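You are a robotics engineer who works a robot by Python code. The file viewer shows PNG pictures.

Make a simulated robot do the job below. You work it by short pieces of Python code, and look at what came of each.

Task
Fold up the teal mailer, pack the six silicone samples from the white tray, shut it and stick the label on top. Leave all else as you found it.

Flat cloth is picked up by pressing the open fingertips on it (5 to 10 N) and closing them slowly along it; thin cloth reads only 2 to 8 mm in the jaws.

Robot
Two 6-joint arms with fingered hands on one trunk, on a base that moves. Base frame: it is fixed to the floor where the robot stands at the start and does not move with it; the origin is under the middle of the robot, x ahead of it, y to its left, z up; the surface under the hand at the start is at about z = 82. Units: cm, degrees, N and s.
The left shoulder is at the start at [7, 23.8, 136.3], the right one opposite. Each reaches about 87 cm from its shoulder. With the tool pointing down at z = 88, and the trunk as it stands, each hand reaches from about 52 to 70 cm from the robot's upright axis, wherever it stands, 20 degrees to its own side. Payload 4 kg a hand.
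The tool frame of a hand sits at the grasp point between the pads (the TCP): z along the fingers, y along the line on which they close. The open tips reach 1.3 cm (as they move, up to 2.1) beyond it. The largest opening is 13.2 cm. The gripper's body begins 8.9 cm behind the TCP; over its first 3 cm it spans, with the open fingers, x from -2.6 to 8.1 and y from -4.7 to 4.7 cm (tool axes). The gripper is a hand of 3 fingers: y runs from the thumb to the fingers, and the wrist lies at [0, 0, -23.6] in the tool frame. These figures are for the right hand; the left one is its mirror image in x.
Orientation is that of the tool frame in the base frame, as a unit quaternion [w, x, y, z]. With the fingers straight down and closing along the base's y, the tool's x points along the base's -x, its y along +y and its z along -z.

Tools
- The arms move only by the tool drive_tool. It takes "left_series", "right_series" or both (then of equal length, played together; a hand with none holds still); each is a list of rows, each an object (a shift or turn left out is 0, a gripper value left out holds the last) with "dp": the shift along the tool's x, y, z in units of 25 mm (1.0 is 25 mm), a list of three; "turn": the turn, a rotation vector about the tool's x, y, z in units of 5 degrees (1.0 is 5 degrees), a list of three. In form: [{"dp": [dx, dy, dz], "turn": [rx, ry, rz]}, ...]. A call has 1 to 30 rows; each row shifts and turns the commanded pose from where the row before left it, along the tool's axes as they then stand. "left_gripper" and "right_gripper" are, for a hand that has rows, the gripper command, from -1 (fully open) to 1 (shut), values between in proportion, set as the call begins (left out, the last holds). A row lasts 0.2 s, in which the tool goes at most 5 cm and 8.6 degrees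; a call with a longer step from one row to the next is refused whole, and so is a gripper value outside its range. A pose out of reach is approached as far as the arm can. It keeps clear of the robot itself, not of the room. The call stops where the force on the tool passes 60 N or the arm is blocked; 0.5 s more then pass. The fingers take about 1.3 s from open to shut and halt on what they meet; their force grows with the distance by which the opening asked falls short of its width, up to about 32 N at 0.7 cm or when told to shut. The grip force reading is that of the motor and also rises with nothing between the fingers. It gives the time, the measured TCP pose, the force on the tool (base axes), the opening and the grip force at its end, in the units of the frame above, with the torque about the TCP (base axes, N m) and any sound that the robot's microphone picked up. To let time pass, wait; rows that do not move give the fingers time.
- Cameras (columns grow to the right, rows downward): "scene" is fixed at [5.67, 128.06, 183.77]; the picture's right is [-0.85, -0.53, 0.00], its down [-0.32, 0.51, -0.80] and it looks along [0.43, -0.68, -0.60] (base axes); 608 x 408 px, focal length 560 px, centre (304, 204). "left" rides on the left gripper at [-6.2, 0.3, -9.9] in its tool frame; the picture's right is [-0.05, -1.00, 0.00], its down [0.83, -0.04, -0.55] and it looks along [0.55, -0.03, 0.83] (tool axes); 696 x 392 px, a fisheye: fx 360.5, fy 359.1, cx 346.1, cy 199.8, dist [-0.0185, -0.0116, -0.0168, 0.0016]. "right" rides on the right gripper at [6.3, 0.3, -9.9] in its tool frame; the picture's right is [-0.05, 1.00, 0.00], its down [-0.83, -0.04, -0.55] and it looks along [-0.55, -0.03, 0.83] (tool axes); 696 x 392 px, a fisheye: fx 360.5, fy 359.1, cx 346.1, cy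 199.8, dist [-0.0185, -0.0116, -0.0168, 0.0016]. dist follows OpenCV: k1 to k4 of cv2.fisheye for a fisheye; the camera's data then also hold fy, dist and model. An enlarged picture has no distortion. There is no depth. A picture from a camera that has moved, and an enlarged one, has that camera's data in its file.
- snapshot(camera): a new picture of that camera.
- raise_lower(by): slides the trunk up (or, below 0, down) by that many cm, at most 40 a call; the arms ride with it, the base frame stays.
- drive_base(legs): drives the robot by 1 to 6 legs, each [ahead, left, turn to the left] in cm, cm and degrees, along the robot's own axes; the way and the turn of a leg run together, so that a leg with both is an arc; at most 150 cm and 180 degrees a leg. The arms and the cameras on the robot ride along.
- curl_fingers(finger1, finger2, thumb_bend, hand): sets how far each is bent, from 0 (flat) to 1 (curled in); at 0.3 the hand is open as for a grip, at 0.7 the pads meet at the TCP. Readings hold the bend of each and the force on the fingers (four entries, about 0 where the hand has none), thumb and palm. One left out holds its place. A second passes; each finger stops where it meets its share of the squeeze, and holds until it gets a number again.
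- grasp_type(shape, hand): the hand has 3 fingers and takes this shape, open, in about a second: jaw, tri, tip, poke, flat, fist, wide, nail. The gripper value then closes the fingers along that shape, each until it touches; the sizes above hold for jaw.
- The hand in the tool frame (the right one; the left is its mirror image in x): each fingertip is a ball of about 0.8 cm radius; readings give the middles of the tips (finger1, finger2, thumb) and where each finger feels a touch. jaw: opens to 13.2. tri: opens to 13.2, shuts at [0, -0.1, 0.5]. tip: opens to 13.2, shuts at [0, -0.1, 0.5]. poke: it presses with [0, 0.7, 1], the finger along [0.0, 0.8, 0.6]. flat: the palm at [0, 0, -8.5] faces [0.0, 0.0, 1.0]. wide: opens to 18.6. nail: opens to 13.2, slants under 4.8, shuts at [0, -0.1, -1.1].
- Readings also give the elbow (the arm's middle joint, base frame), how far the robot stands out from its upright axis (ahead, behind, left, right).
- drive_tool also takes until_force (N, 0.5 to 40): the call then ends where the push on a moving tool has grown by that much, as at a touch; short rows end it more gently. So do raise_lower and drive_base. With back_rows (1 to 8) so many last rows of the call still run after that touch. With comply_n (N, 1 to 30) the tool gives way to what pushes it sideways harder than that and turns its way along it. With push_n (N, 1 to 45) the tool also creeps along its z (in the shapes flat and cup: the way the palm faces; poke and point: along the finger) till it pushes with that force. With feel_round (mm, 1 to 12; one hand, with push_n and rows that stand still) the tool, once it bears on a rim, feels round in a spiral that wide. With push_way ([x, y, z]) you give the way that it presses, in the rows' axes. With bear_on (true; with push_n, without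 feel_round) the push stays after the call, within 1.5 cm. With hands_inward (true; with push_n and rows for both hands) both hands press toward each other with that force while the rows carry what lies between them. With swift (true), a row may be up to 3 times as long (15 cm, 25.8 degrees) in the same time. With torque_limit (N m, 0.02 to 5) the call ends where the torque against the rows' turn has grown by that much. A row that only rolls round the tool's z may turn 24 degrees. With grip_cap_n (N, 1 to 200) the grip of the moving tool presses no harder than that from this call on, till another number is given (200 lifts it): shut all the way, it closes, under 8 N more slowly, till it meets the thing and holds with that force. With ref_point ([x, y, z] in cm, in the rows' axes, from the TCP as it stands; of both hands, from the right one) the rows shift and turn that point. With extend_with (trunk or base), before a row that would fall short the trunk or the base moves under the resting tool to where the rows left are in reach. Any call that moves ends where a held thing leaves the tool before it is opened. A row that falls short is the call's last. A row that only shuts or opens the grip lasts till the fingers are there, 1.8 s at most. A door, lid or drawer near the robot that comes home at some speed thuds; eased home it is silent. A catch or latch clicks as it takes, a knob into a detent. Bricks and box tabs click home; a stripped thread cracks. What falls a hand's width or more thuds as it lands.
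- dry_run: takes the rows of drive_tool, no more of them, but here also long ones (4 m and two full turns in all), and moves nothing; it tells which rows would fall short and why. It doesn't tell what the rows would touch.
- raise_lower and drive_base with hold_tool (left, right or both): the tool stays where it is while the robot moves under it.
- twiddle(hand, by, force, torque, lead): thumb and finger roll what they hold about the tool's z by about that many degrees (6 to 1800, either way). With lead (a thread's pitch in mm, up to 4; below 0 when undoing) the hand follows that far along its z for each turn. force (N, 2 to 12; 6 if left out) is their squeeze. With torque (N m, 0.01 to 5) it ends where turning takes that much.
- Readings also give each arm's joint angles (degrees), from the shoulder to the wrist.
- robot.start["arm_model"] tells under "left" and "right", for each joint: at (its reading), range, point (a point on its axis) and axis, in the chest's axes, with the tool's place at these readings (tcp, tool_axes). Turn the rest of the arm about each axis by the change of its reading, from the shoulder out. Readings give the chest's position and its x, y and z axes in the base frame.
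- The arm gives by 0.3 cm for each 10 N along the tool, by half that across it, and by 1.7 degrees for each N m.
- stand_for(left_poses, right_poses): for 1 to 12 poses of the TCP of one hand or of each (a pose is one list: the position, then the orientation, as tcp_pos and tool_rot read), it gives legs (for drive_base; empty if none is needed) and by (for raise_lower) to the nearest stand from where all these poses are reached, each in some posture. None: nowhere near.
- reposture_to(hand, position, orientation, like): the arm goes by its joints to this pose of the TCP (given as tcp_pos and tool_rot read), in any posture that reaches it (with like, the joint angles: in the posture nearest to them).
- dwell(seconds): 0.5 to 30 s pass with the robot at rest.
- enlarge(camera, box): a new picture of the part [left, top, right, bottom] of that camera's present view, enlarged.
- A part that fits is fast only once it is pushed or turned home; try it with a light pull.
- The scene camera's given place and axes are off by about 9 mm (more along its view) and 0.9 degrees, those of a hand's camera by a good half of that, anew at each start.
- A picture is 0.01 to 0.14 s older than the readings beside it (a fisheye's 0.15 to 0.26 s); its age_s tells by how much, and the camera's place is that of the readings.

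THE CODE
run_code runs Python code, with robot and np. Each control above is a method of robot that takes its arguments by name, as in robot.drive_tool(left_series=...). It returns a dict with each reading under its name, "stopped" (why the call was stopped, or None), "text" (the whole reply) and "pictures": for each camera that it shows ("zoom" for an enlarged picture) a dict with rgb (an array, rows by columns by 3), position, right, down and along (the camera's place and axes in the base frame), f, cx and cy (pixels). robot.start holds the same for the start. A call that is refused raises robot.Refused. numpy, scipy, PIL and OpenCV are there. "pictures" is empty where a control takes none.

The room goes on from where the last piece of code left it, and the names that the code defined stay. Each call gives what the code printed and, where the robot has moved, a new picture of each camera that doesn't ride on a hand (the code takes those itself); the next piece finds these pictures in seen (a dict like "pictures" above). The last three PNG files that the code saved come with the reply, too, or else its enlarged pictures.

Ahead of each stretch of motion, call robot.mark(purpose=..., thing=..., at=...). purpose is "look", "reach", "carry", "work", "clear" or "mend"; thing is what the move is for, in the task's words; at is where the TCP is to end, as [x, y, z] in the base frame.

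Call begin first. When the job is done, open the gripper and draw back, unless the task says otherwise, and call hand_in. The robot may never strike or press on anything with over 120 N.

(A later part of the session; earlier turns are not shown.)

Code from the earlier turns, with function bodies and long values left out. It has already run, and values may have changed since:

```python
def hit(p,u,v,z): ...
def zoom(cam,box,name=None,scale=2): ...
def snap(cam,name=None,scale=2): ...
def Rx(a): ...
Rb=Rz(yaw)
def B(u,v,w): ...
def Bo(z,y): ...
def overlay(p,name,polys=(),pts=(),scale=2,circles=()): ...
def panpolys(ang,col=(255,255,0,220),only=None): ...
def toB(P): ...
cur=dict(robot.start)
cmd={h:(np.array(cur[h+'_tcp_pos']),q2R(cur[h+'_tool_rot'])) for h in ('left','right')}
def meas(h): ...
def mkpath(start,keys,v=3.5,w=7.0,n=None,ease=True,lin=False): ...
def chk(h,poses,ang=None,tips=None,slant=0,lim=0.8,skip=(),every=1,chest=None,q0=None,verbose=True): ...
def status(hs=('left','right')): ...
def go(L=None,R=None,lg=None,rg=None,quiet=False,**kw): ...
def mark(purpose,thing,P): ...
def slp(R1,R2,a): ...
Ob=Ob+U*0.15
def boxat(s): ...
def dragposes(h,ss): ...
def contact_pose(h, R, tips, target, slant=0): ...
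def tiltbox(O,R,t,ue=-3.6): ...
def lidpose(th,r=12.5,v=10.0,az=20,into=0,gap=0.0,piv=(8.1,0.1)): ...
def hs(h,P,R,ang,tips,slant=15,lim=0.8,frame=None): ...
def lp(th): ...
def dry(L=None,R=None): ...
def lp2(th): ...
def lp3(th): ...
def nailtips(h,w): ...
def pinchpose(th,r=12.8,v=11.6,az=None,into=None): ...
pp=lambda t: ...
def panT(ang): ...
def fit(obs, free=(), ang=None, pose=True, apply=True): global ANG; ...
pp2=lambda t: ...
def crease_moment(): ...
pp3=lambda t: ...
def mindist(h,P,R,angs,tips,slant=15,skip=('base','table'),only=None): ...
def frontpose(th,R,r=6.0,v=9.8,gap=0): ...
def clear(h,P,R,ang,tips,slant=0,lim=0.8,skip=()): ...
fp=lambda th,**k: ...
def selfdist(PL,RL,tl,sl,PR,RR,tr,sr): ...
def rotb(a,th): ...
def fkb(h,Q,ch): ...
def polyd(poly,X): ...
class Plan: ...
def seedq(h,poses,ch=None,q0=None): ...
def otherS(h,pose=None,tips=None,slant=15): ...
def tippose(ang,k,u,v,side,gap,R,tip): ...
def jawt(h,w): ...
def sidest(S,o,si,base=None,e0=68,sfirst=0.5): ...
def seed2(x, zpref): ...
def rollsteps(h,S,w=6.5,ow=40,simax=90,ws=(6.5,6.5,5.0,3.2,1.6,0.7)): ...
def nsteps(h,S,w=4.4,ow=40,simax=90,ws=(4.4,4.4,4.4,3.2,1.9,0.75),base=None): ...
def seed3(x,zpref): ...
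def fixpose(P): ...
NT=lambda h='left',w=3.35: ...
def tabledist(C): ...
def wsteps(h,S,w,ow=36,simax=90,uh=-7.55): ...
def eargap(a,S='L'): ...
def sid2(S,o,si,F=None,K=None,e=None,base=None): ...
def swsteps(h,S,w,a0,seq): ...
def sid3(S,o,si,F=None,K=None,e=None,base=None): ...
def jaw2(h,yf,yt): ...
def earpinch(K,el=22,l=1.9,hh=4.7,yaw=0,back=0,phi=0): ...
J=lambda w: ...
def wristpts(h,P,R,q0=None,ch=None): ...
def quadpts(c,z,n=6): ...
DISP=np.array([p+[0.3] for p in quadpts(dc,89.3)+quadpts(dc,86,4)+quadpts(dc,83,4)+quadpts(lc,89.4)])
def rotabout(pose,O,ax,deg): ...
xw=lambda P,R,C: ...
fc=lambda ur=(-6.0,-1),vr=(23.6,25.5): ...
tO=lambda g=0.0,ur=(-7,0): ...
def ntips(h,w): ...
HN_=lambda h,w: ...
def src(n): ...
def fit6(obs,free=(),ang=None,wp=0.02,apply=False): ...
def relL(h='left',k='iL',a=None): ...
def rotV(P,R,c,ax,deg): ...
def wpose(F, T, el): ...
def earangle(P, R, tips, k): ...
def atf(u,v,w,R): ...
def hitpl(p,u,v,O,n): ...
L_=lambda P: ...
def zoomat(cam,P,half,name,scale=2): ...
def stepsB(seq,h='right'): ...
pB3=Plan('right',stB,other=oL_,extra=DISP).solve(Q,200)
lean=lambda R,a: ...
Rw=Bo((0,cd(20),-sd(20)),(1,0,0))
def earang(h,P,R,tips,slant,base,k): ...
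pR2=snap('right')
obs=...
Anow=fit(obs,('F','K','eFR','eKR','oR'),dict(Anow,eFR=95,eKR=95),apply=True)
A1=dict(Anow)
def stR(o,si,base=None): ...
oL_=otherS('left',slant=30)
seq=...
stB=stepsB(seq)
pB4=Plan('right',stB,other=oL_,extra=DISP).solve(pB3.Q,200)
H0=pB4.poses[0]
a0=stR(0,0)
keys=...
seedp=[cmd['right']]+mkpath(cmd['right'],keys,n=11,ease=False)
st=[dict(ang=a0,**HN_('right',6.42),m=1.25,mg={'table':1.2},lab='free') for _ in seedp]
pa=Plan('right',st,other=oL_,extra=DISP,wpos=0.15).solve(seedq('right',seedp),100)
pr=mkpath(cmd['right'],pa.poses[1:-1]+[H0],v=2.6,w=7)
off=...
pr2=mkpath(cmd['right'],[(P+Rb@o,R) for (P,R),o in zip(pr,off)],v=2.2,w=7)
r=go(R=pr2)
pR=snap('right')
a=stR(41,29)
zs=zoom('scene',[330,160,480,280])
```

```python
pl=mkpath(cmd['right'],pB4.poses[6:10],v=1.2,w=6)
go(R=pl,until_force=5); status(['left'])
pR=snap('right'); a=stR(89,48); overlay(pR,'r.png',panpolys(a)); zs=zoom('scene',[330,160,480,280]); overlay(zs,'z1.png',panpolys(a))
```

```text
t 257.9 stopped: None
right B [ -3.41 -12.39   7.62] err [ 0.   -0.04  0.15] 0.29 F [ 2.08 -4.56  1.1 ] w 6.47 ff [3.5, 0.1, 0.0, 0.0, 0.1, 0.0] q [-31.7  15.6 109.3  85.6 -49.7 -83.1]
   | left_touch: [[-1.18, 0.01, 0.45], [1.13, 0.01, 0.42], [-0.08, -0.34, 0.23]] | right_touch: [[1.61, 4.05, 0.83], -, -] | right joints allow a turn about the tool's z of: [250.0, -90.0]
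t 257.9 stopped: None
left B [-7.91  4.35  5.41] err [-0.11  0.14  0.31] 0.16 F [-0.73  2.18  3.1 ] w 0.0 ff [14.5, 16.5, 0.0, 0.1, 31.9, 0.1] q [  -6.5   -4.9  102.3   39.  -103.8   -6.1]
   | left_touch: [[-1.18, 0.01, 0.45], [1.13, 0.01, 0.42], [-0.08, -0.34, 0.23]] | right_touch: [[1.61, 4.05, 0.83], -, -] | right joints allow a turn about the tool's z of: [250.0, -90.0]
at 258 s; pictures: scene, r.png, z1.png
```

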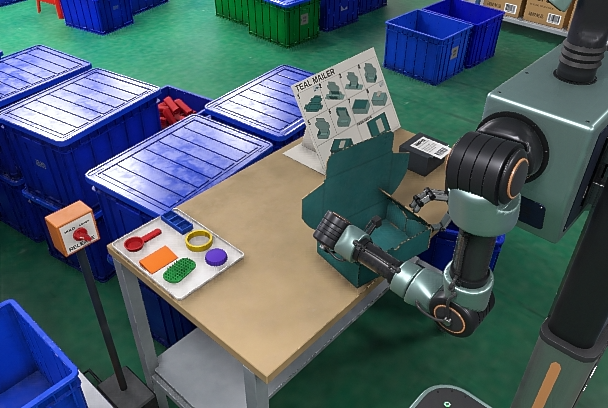

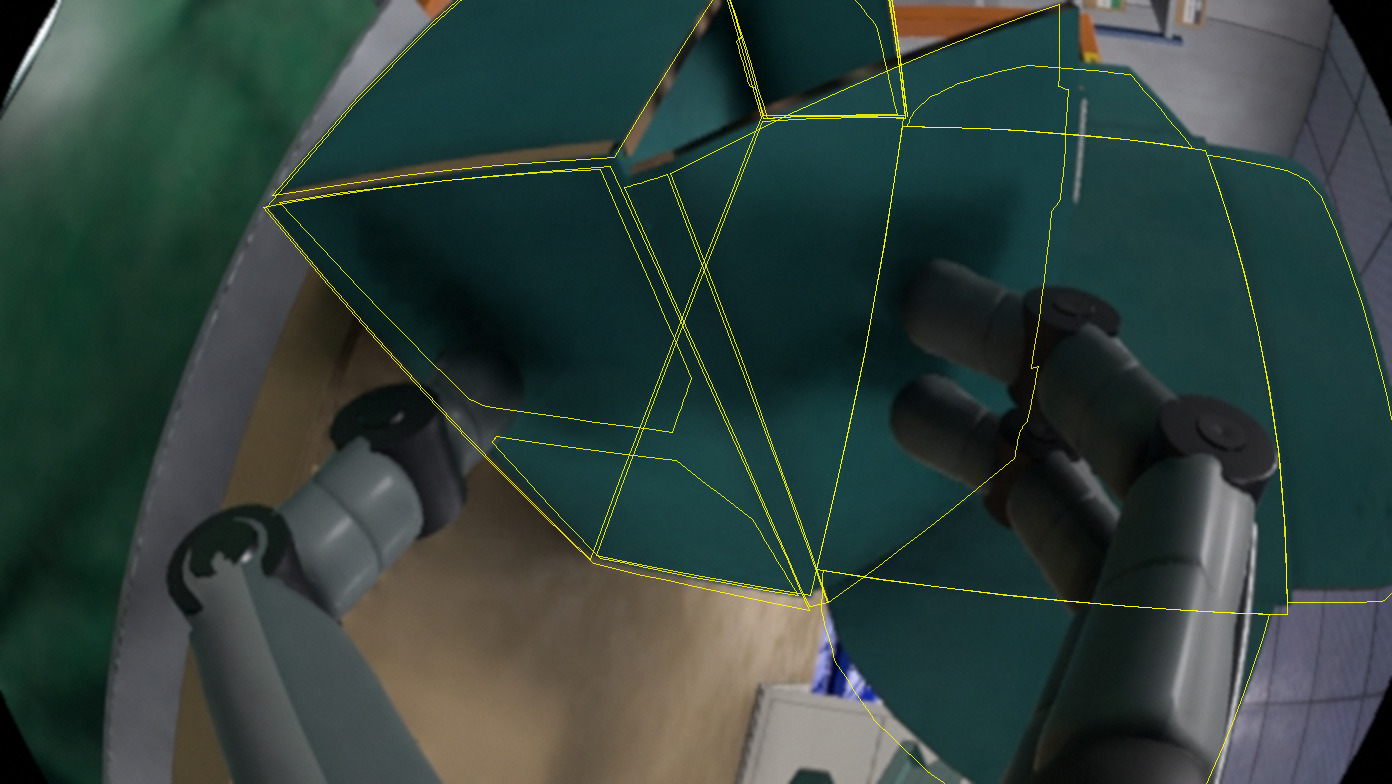

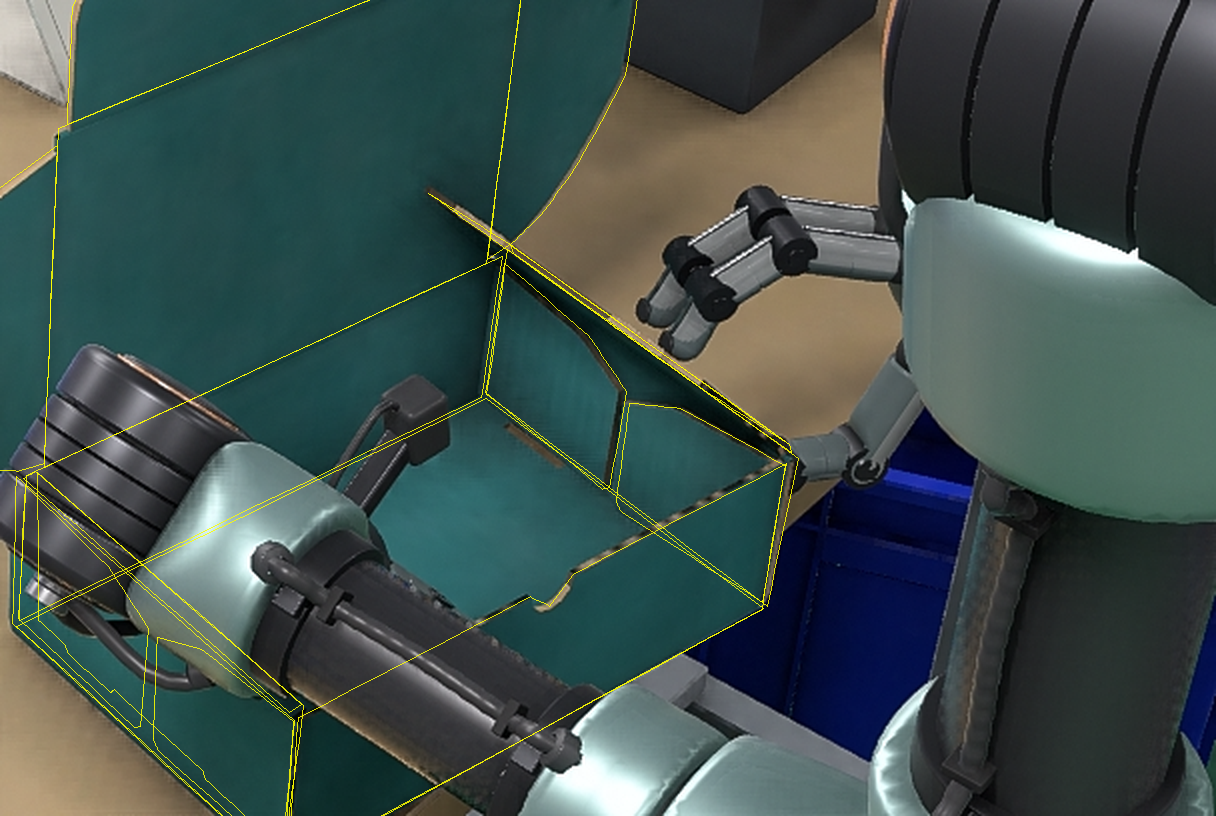

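```python
sh=Rb@np.array([0,0.15,0])
pl=mkpath(cmd['right'],[(pB4.poses[10][0]+sh*0.5,pB4.poses[10][1]),(pB4.poses[11][0]+sh,pB4.poses[11][1])],v=1.0,w=6)
go(R=pl+pl[-1:]); status(['left'])
pR=snap('right'); a=stR(89.5,88); overlay(pR,'r.png',panpolys(a)); zs=zoom('scene',[350,180,470,280]); overlay(zs,'z1.png',panpolys(a)); relL('right','oR',a)
```

```text
t 259.6 stopped: None
right B [ -3.08 -10.61   6.43] err [-0.07  0.03  0.02] 0.27 F [ 0.54 -2.79  1.9 ] w 6.5 ff [2.2, 0.0, 0.0, 0.1, 1.4, 0.0] q [-25.1   8.  115.7  53.6 -67.2 -76.7]
   | left_touch: [[-1.28, -0.03, 0.53], [1.13, -0.07, 0.43], [-0.02, -0.31, 0.3]] | right_touch: [[1.65, 3.93, 0.9], -, [0.06, -3.71, 0.45]] | right joints allow a turn about the tool's z of: [250.0, -90.0]
t 259.6 stopped: None
left B [-7.91  4.35  5.41] err [-0.11  0.14  0.31] 0.16 F [-1.35  1.84  2.8 ] w 0.0 ff [14.5, 16.5, 0.1, 0.1, 31.8, 0.0] q [  -6.5   -4.9  102.3   39.  -103.8   -6.1]
   | left_touch: [[-1.28, -0.03, 0.53], [1.13, -0.07, 0.43], [-0.02, -0.31, 0.3]] | right_touch: [[1.65, 3.93, 0.9], -, [0.06, -3.71, 0.45]] | right joints allow a turn about the tool's z of: [250.0, -90.0]
P [ -3.08 -10.61   6.43] z [ 0.2   0.75 -0.63] y [0.04 0.64 0.77] tips [array([-4.05, -7.81,  9.27]), array([-1.75, -8.32,  9.6 ]), array([ -3.24, -13.33,   3.23])]
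oR [array([ -4.05, -21.48,   4.82]), array([ -1.75, -21.81,   4.32]), array([ -3.24, -15.49,  -0.75])]
at 260 s; pictures: scene, r.png, z1.png
```

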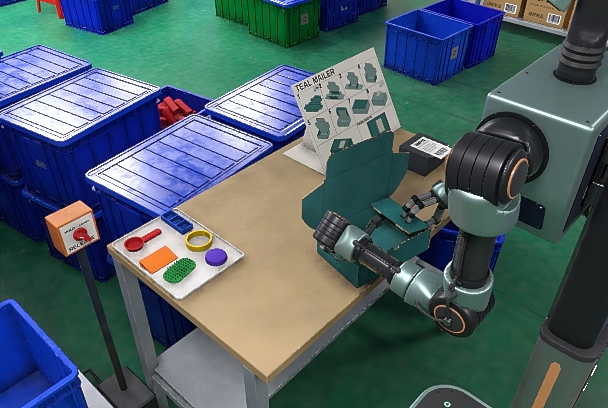

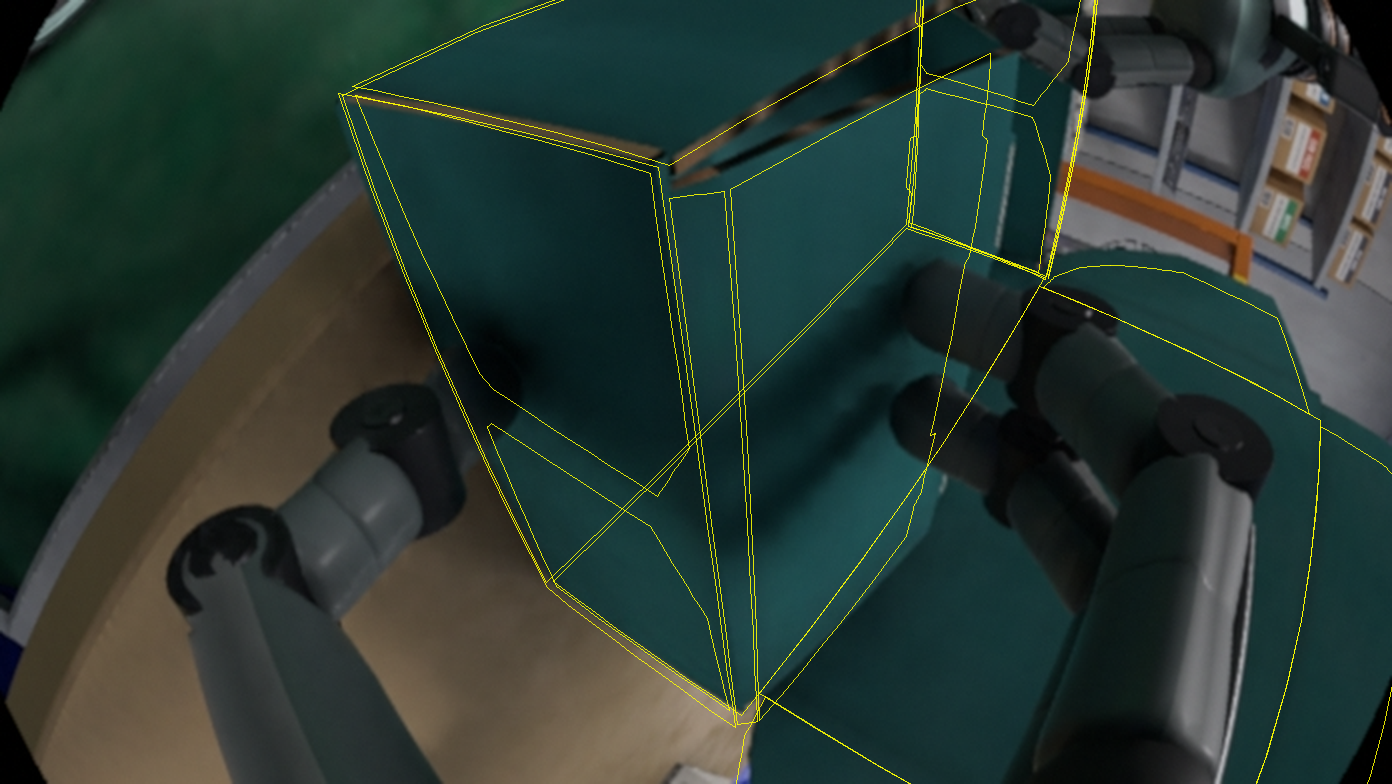

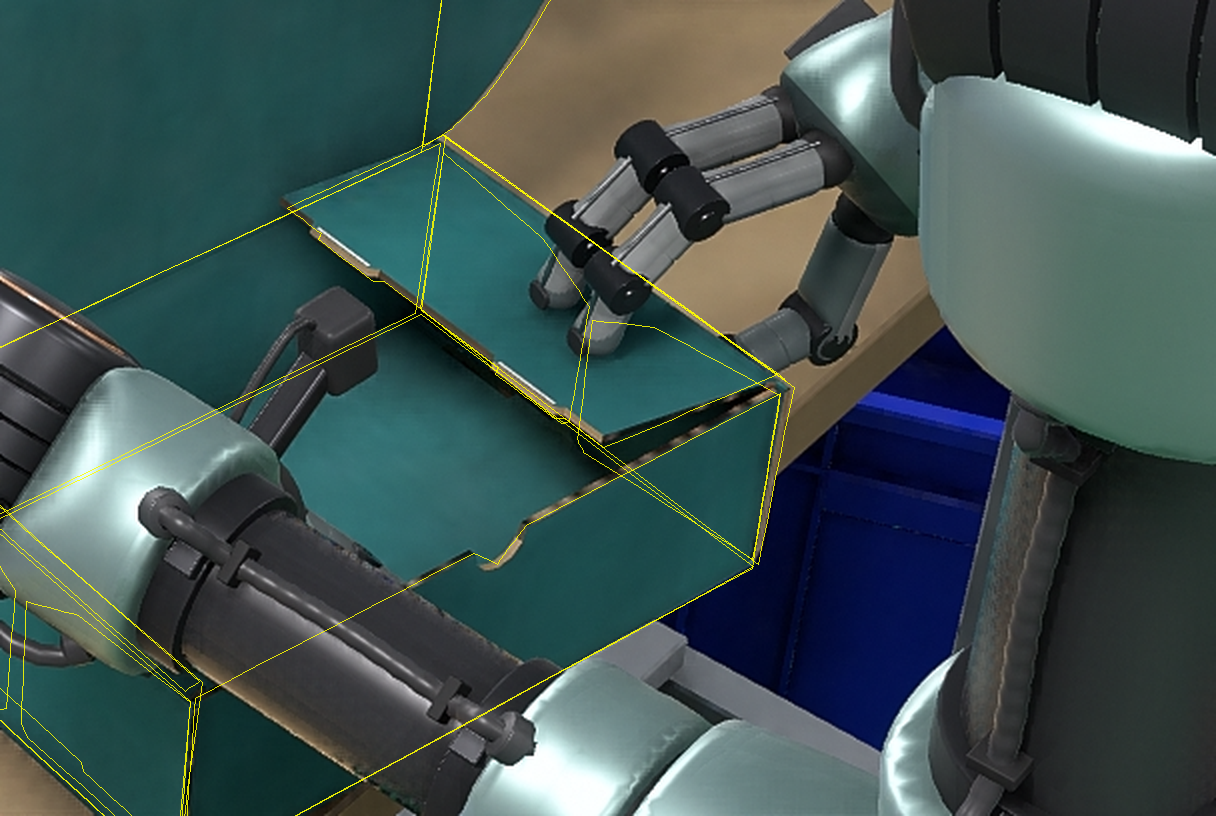

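```python
pl=mkpath(cmd['right'],[(pB4.poses[12][0]+sh,pB4.poses[12][1]),(pB4.poses[13][0]+sh,pB4.poses[13][1])],v=0.9,w=6)
go(R=pl+pl[-1:],until_force=8); status(['left'])
pR=snap('right'); a=stR(89.5,117); overlay(pR,'r.png',panpolys(a)); zs=zoom('scene',[350,180,470,280]); overlay(zs,'z1.png',panpolys(a)); relL('right','oR',a)
```

```text
t 261.2 stopped: None
right B [-2.39 -9.8   4.59] err [-0.02  0.08  0.17] 0.24 F [ 0.33 -3.09  3.7 ] w 6.5 ff [1.7, 0.0, 0.0, 0.1, 1.9, 0.0] q [-16.5  -4.4 114.8  27.7 -87.3 -83.2]
   | left_touch: [[-1.19, 0.0, 0.53], [1.08, -0.12, 0.37], [0.06, -0.37, 0.32]] | right_touch: [[1.16, 3.49, 0.4], -, [0.02, -3.48, 0.42]] | right joints allow a turn about the tool's z of: [250.0, -80.0]
t 261.2 stopped: None
left B [-7.91  4.36  5.41] err [-0.11  0.15  0.31] 0.09 F [-0.63  1.9   2.6 ] w 0.0 ff [14.5, 16.4, 0.1, 0.0, 31.6, 0.0] q [  -6.5   -4.9  102.3   39.  -103.8   -6.1]
   | left_touch: [[-1.19, 0.0, 0.53], [1.08, -0.12, 0.37], [0.06, -0.37, 0.32]] | right_touch: [[1.16, 3.49, 0.4], -, [0.02, -3.48, 0.42]] | right joints allow a turn about the tool's z of: [250.0, -80.0]
P [-2.39 -9.8   4.59] z [ 0.07  0.55 -0.83] y [-0.1   0.83  0.54] tips [array([-3.98, -6.51,  6.67]), array([-1.61, -6.47,  6.9 ]), array([ -1.91, -13.29,   2.31])]
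oR [array([ -3.98, -18.86,   6.09]), array([ -1.61, -19.1 ,   6.14]), array([ -1.91, -14.56,  -0.72])]
at 261 s; pictures: scene, r.png, z1.png
```

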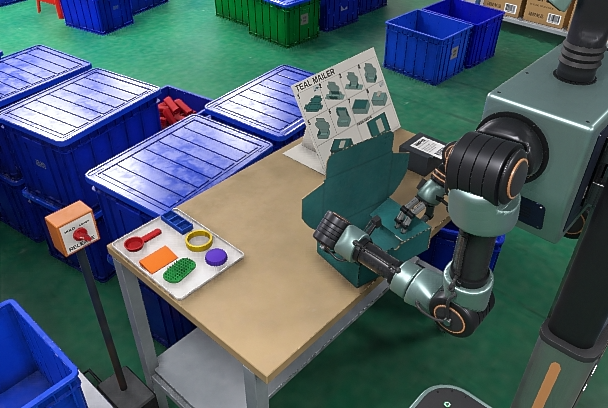

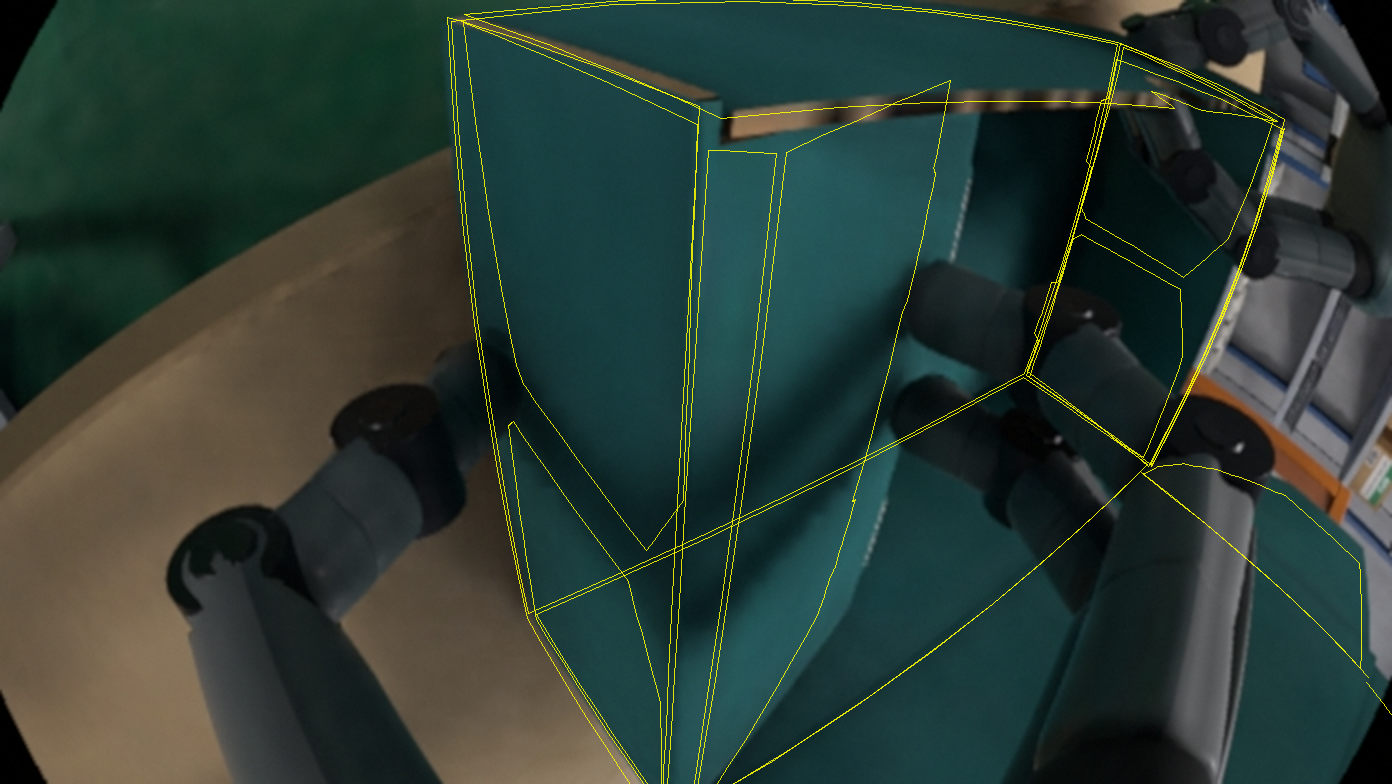

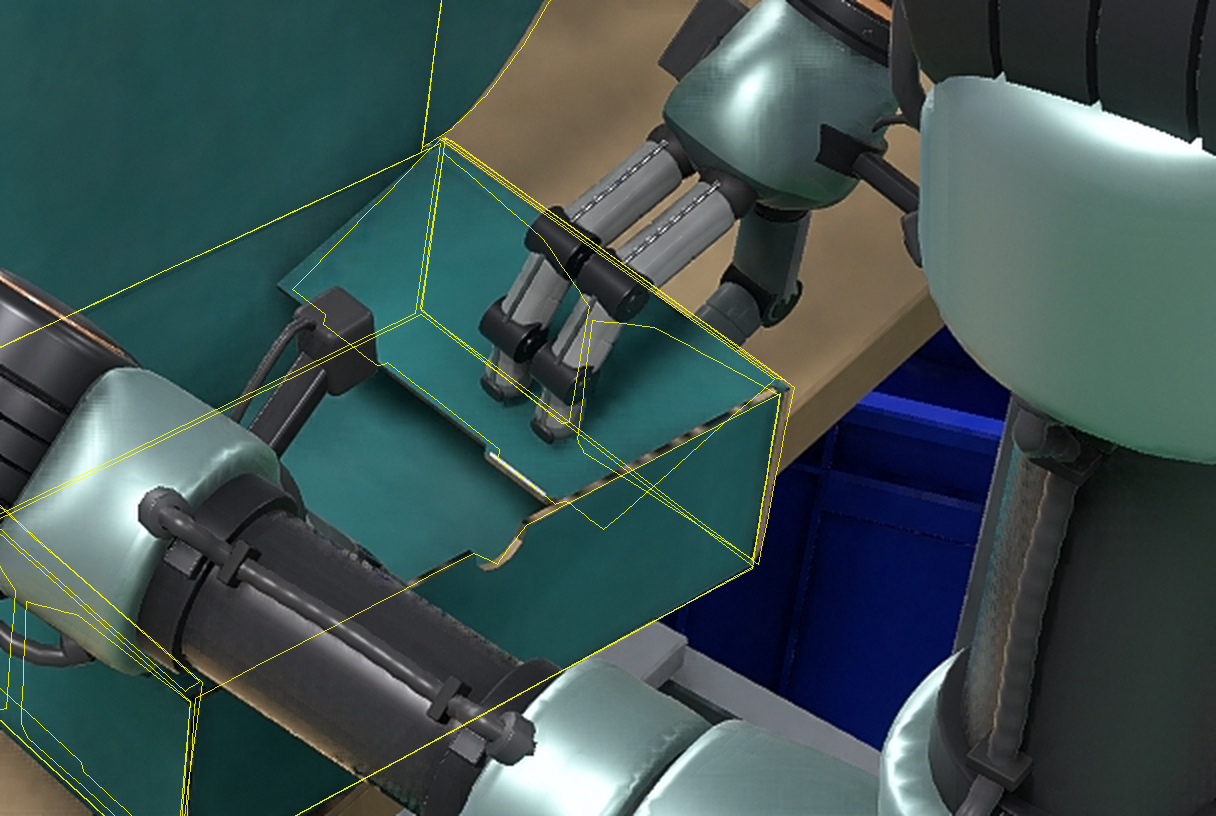

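```python
Rf=Bo((0.02,0.49,-0.87),(-0.02,0.87,0.49))
def thpose(w,wt,vt=-13.3,u=-2.0): return (B(u,vt,wt)-Rf@np.array(ntips('right',w)[2]),Rf)
T1=thpose(4.6,2.6); print(toB(T1[0]))
chk('right',[T1,thpose(3,2.4),thpose(1.1,2.5)])
go(R=mkpath(cmd['right'],[T1],n=3,ease=False)+[T1],rg=0.29); status(['left']); relL('right','oR',stR(89.5,130))
```

```text
[-2.04 -9.94  3.11]
r 0 [-2.  -9.9  3.1] q [-13.  -7. 110.  22. -91. -79.]   {}
r 1 [ -2.  -10.6   2.5] q [-13.  -5. 110.  24. -90. -79.]   {}
r 2 [ -2.  -11.5   2.1] q [-13.  -3. 109.  26. -89. -79.]   {}
right min margin 16.4
t 262.4 stopped: None
right B [-2.04 -9.92  3.25] err [0.   0.02 0.14] 0.26 F [-0.44 -0.81  2.1 ] w 5.92 ff [1.2, 1.8, 0.0, 0.0, 3.0, 0.1] q [-13.3  -6.7 111.2  21.8 -90.9 -79.2]
   | left_touch: [[-1.17, -0.02, 0.47], [1.1, -0.05, 0.39], [-0.02, -0.45, 0.3]] | right_touch: [[1.3, 3.09, 0.13], [-1.19, 2.73, -0.44], [0.09, -3.09, 0.16]] | right joints allow a turn about the tool's z of: [250.0, -90.0]
t 262.4 stopped: None
left B [-7.89  4.36  5.41] err [-0.09  0.15  0.31] 0.09 F [-1.28  0.26  3.  ] w 0.0 ff [14.3, 17.1, 0.0, 0.0, 32.3, 0.1] q [  -6.5   -5.   102.3   39.  -103.8   -6.2]
   | left_touch: [[-1.17, -0.02, 0.47], [1.1, -0.05, 0.39], [-0.02, -0.45, 0.3]] | right_touch: [[1.3, 3.09, 0.13], [-1.19, 2.73, -0.44], [0.09, -3.09, 0.16]] | right joints allow a turn about the tool's z of: [250.0, -90.0]
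P [-2.04 -9.92  3.25] z [ 0.02  0.49 -0.87] y [-0.02  0.87  0.49] tips [array([-3.34, -6.82,  5.03]), array([-0.95, -7.37,  5.51]), array([ -1.95, -13.3 ,   1.61])]
oR [array([ -3.34, -17.23,   5.77]), array([ -0.95, -17.72,   5.22]), array([ -1.95, -13.87,  -0.73])]
at 262 s; pictures: scene
```

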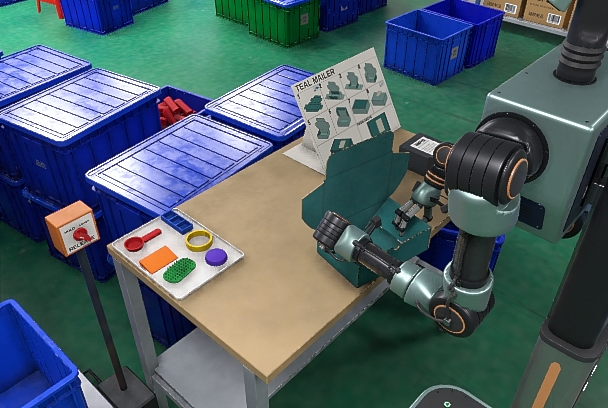

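```python
go(R=[T1],rg=0.40); relL('right','oR',stR(89.5,130))
```

```text
t 263.0 stopped: None
right B [-2.03 -9.88  3.21] err [0.01 0.05 0.1 ] 0.26 F [-0.71 -0.38  0.  ] w 5.73 ff [0.9, 2.1, 0.1, 0.1, 2.5, 0.0] q [-13.3  -6.7 111.1  21.9 -90.8 -79.2]
   | left_mean force: [-0.7, 0.83, 2.82] | left_touch: [[-1.18, 0.01, 0.52], [1.1, -0.07, 0.43], [0.05, -0.44, 0.38]] | right_mean force: [-0.53, 0.46, 0.51] | right_touch: [[1.16, 3.0, 0.05], [-1.05, 2.78, -0.27], [-0.01, -3.14, 0.07]] | right joints allow a turn about the tool's z of: [250.0, -90.0]
P [-2.03 -9.88  3.21] z [ 0.02  0.49 -0.87] y [-0.02  0.87  0.49] tips [array([-3.35, -6.84,  5.22]), array([-0.9 , -7.29,  5.53]), array([ -1.96, -13.32,   1.64])]
oR [array([ -3.35, -17.42,   5.75]), array([ -0.9 , -17.74,   5.3 ]), array([ -1.96, -13.89,  -0.76])]
at 263 s; pictures: scene
```

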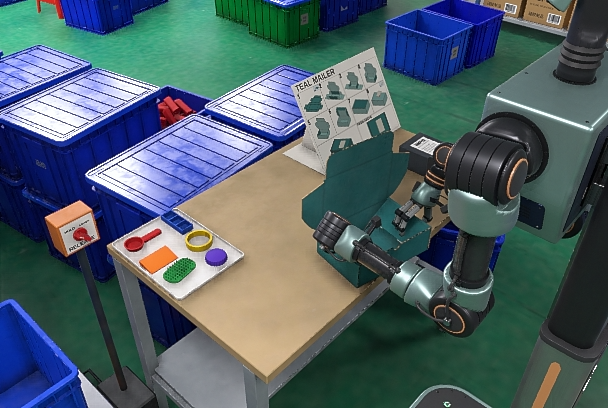

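```python
T2=thpose(4.2,2.45)
go(R=mkpath(cmd['right'],[T2],n=6,ease=False)+[T2],rg=0.55); relL('right','oR',stR(89.5,130)); print(cur['right_bend'],cur['right_grasp_force'])
```

```text
t 264.9 stopped: None
right B [-2.02 -9.91  2.82] err [ 0.02  0.2  -0.04] 0.26 F [-0.    1.39  0.3 ] w 5.15 ff [0.6, 2.4, 0.0, 0.0, 2.0, 0.1] q [-13.3  -6.3 110.7  22.2 -90.3 -79.2]
   | left_touch: [[-1.16, 0.01, 0.49], [0.97, -0.06, 0.37], [0.05, -0.36, 0.28]] | right_touch: [[1.27, 2.71, -0.4], [-0.87, 2.58, -0.54], [0.02, -2.94, 0.01]] | right joints allow a turn about the tool's z of: [250.0, -90.0]
P [-2.02 -9.91  2.82] z [ 0.02  0.49 -0.87] y [-0.02  0.87  0.49] tips [array([-3.21, -7.24,  4.92]), array([-1.03, -7.76,  5.31]), array([ -1.99, -13.32,   1.68])]
oR [array([ -3.21, -17.13,   5.35]), array([ -1.03, -17.51,   4.84]), array([ -1.99, -13.93,  -0.75])]
[0.57, 0.6, 0.42] 4.8
at 265 s; pictures: scene
```

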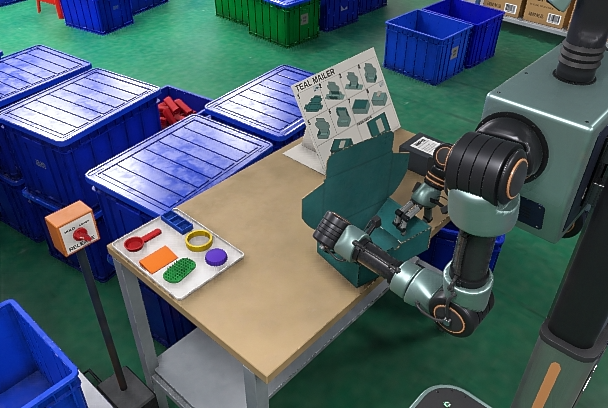

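```python
T3=thpose(3.6,2.4)
go(R=mkpath(cmd['right'],[T3],n=5,ease=False)+[T3],rg=1,grip_cap_n=10); relL('right','oR',stR(89.5,130)); print(cur['right_bend'],cur['right_grasp_force'])
```

```text
t 266.6 stopped: None
right B [ -2.11 -10.29   2.73] err [-0.08  0.08  0.07] 0.4 F [0.82 1.49 0.5 ] w 4.85 ff [0.5, 3.1, 0.0, 0.0, 2.7, 0.1] q [-13.5  -5.8 110.6  22.6 -90.1 -79.2]
   | left_touch: [[-1.19, 0.0, 0.46], [1.1, -0.11, 0.42], [-0.01, -0.42, 0.32]] | right_touch: [[1.22, 2.42, -0.65], [-1.0, 2.26, -0.86], [-0.13, -2.69, -0.07]] | right joints allow a turn about the tool's z of: [250.0, -90.0]
P [ -2.11 -10.29   2.73] z [ 0.02  0.49 -0.87] y [-0.02  0.87  0.49] tips [array([-3.4 , -8.08,  4.97]), array([-0.99, -8.41,  5.16]), array([ -2.06, -13.49,   1.96])]
oR [array([ -3.4 , -17.18,   4.52]), array([ -0.99, -17.37,   4.19]), array([ -2.06, -14.22,  -0.92])]
[0.59, 0.62, 0.45] 9.4
at 267 s; pictures: scene
```

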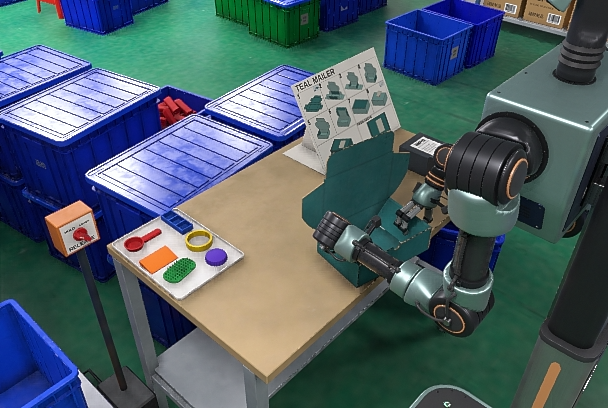

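```python
T4=thpose(3.0,2.4)
go(R=mkpath(cmd['right'],[T4],n=4,ease=False)+[T4],rg=1,grip_cap_n=200); relL('right','oR',stR(89.5,130)); print(cur['right_bend'],cur['right_grasp_force']); status(['left'])
```

```text
t 268.9 stopped: None
right B [ -2.04 -10.84   2.54] err [-0.02 -0.21  0.03] 1.08 F [ 0.46 -3.14  1.  ] w 2.07 ff [8.5, 11.7, 0.0, 0.1, 22.9, 0.0] q [-13.3  -5.3 110.4  22.4 -90.1 -79.2]
   | left_touch: [[-1.22, 0.02, 0.53], [1.21, -0.08, 0.43], [-0.02, -0.41, 0.33]] | right_touch: [[1.18, 1.08, -1.5], [-1.06, 0.96, -1.31], [0.24, -2.02, 0.11]] | right joints allow a turn about the tool's z of: [250.0, -90.0]
P [ -2.04 -10.84   2.54] z [ 0.02  0.47 -0.88] y [-0.02  0.88  0.47] tips [array([ -3.39, -10.12,   4.44]), array([ -0.9 , -10.14,   4.4 ]), array([ -1.99, -13.48,   2.16])]
oR [array([ -3.39, -16.67,   2.47]), array([ -0.9 , -16.63,   2.45]), array([ -1.99, -14.42,  -0.91])]
[0.72, 0.72, 0.51] 28.0
t 268.9 stopped: None
left B [-7.91  4.58  5.2 ] err [-0.11  0.37  0.1 ] 0.05 F [-0.43  3.05  3.3 ] w 0.0 ff [14.9, 17.1, 0.0, 0.1, 32.6, 0.1] q [  -6.5   -4.8  102.3   39.1 -103.8   -6.1]
   | left_touch: [[-1.22, 0.02, 0.53], [1.21, -0.08, 0.43], [-0.02, -0.41, 0.33]] | right_touch: [[1.18, 1.08, -1.5], [-1.06, 0.96, -1.31], [0.24, -2.02, 0.11]] | right joints allow a turn about the tool's z of: [250.0, -90.0]
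at 269 s; pictures: scene
```

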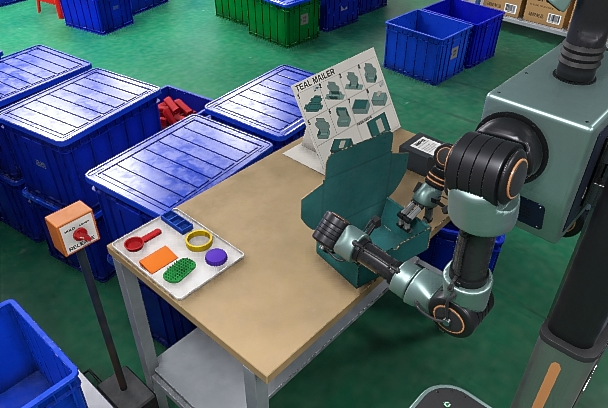

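```python
pR=snap('right'); a=stR(89.5,163); overlay(pR,'r.png',panpolys(a,only=['oR','sR','iR','F','base'])); zs=zoom('scene',[365,195,455,265],'z1.png'); 
zL=zoom('left',[120,0,420,120],'l.png')
```

```text
at 269 s; pictures: r.png, z1.png, l.png
```

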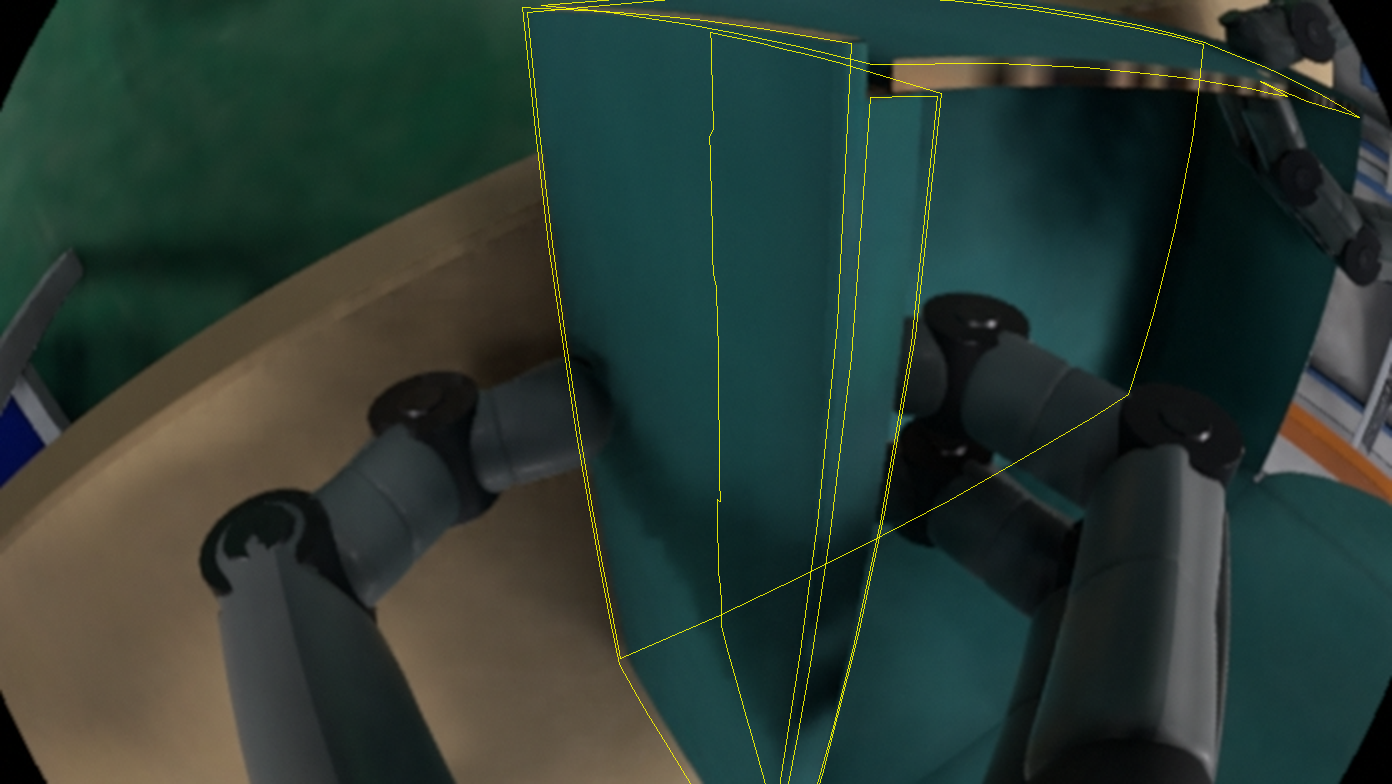

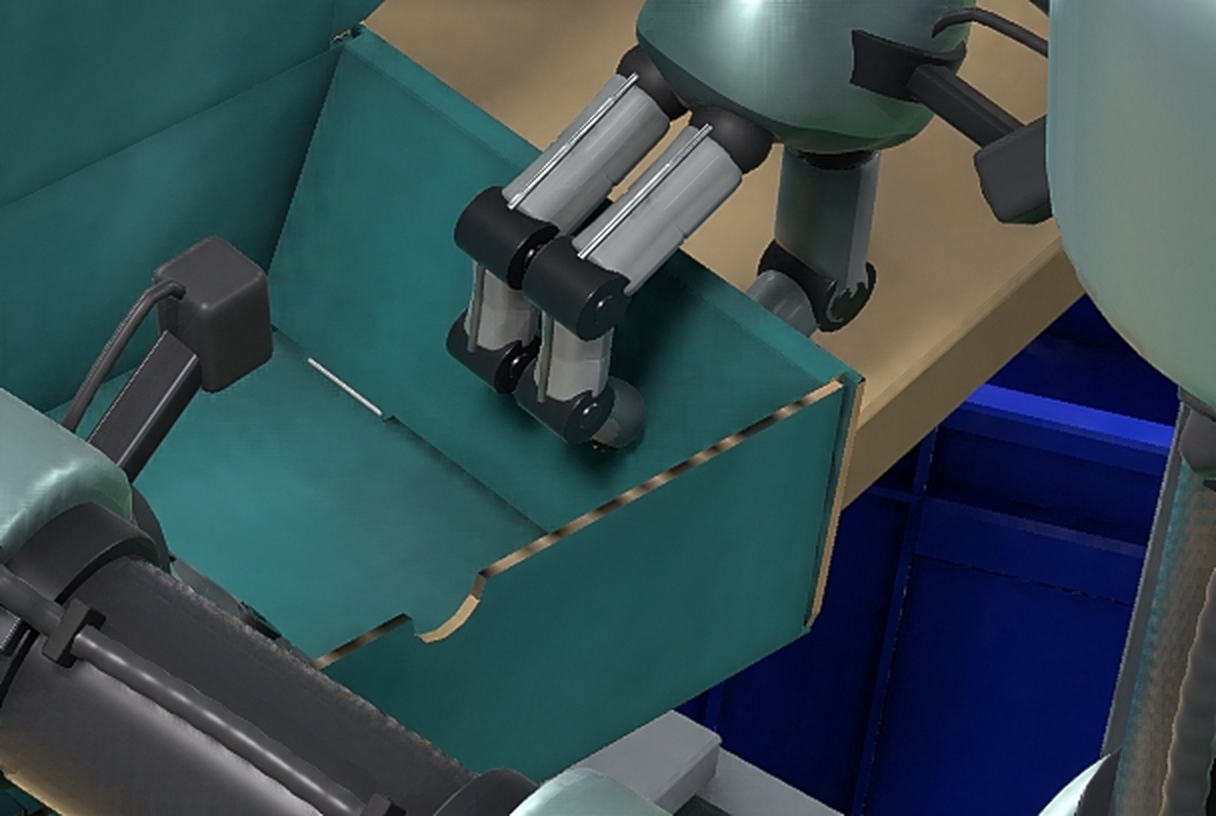

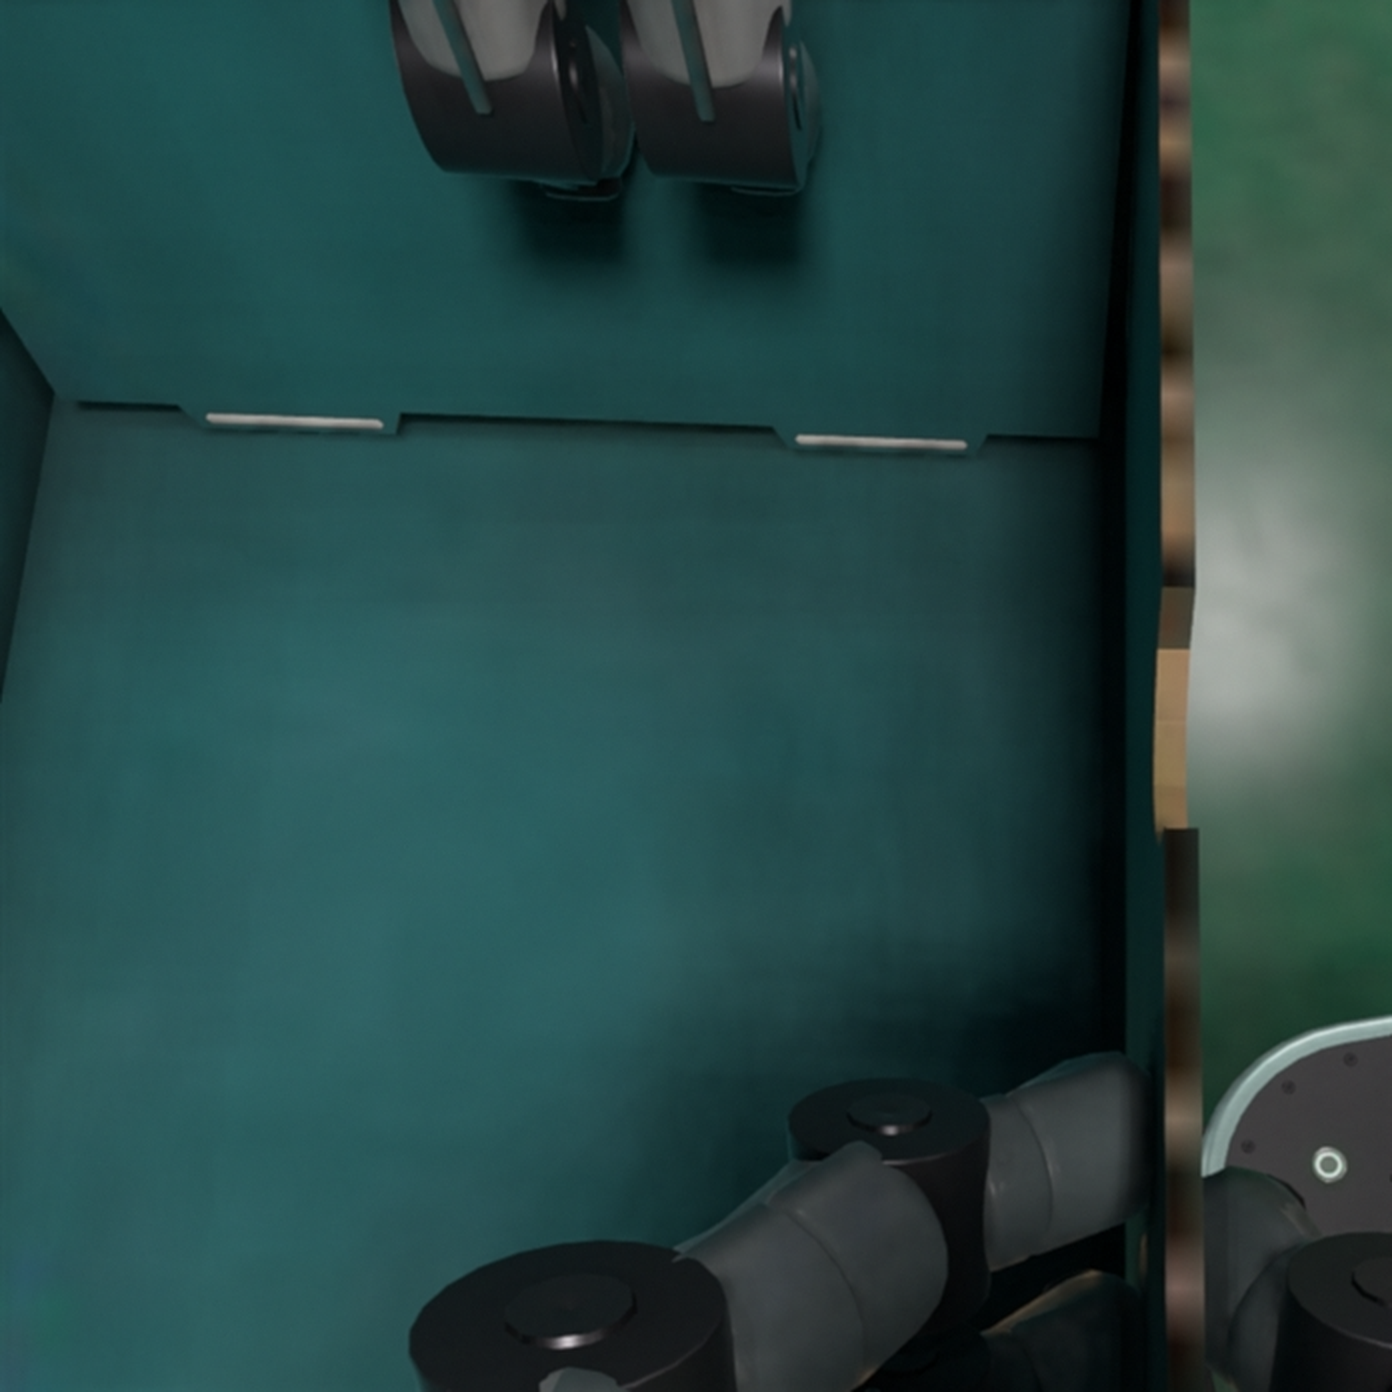

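```python
print('tqR',Rb.T@np.array(cur['right_torque']),'tqL',Rb.T@np.array(cur['left_torque']),cur['right_fingertips'],cur['right_touch'])
zR=zoom('right',[390,0,510,90],'r.png',1); print(zR['rgb'].shape)
for u,v in ((295,421),(881,442)): print(toB(hit(zL,u/2,v/2,82.1+0.35)).round(2))
for u,v in ((55,395),(1100,437)): print(toB(hit(zL,u/2,v/2,82.1+0.25)).round(2))
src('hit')
```

```text
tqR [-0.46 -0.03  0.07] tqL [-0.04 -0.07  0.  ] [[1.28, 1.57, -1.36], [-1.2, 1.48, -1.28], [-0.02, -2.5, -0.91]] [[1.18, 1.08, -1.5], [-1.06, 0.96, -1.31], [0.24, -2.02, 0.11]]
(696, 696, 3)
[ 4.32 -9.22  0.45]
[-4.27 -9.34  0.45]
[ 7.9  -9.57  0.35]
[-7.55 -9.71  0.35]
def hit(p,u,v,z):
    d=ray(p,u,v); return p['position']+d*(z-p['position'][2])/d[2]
at 269 s; pictures: r.png
```

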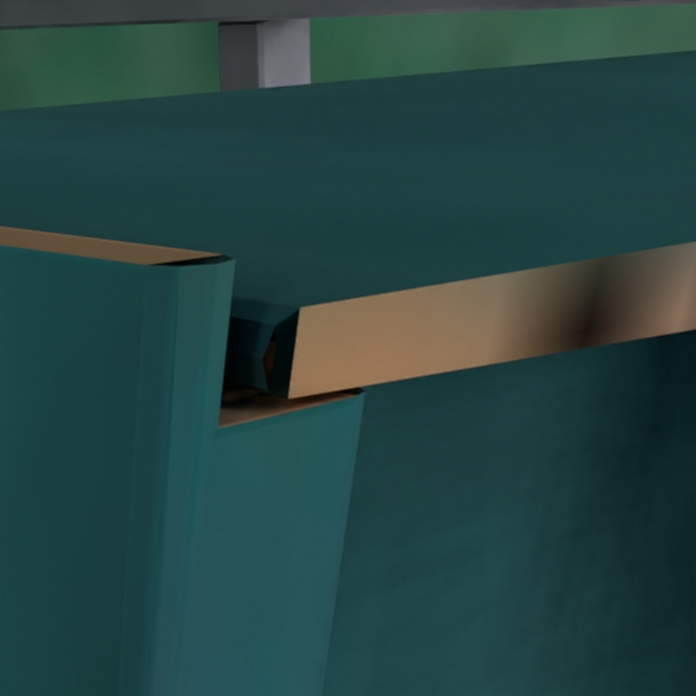

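```python
P,R=cmd['right']; c=meas('right')[0]+meas('right')[1]@np.array(cur['right_fingertips'][2])
def rollabout(pose,c,deg,sh=(0,0,0)):
    Q=Rb@Rx(deg)@Rb.T; return (c+Q@(pose[0]-c)+Rb@np.array(sh,float),Q@pose[1])
T5=rollabout((P,R),c,7,(0,-0.25,0.1)); print(toB(T5[0]),Rb.T@T5[1][:,2])
go(R=mkpath(cmd['right'],[T5],n=4,ease=False)+[T5],rg=1); relL('right','oR',stR(89.5,130)); print(cur['right_bend'],cur['right_grasp_force'],'tqR',Rb.T@np.array(cur['right_torque'])); status(['left'])
zL=zoom('left',[120,0,420,120],'l.png',1); zR=zoom('right',[390,0,510,90],'r.png',1)
```

```text
[ -2.02 -10.95   2.96] [ 0.02  0.59 -0.8 ]
t 270.6 stopped: None
right B [ -1.81 -10.92   2.8 ] err [ 0.21  0.03 -0.16] 1.88 F [-0.13 -1.34 -0.2 ] w 1.96 ff [14.1, 15.9, 0.0, 0.0, 33.4, 0.0] q [-14.5   0.4 109.7  33.8 -86.1 -78.4]
   | left_touch: [[-1.23, -0.09, 0.49], [1.09, -0.07, 0.38], [-0.05, -0.35, 0.25]] | right_touch: [[1.18, 1.19, -1.36], [-1.1, 1.28, -1.15], [0.03, -1.99, 0.08]] | right joints allow a turn about the tool's z of: [250.0, -90.0]
P [ -1.81 -10.92   2.8 ] z [ 0.03  0.57 -0.82] y [-0.03  0.82  0.57] tips [array([ -3.07, -10.32,   4.82]), array([ -0.65, -10.19,   4.59]), array([ -1.75, -13.49,   2.13])]
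oR [array([ -3.07, -17.05,   2.27]), array([ -0.65, -16.82,   2.39]), array([ -1.75, -14.39,  -0.92])]
[0.71, 0.71, 0.51] 32.1 tqR [-0.86 -0.15  0.08]
t 270.6 stopped: None
left B [-7.77  4.32  5.5 ] err [0.03 0.11 0.4 ] 0.18 F [0.23 2.45 5.2 ] w 0.0 ff [14.1, 18.7, 0.0, 0.0, 32.9, 0.0] q [  -6.5   -4.9  102.5   39.1 -103.8   -6.2]
   | left_touch: [[-1.23, -0.09, 0.49], [1.09, -0.07, 0.38], [-0.05, -0.35, 0.25]] | right_touch: [[1.18, 1.19, -1.36], [-1.1, 1.28, -1.15], [0.03, -1.99, 0.08]] | right joints allow a turn about the tool's z of: [250.0, -90.0]
at 271 s; pictures: scene, l.png, r.png
```

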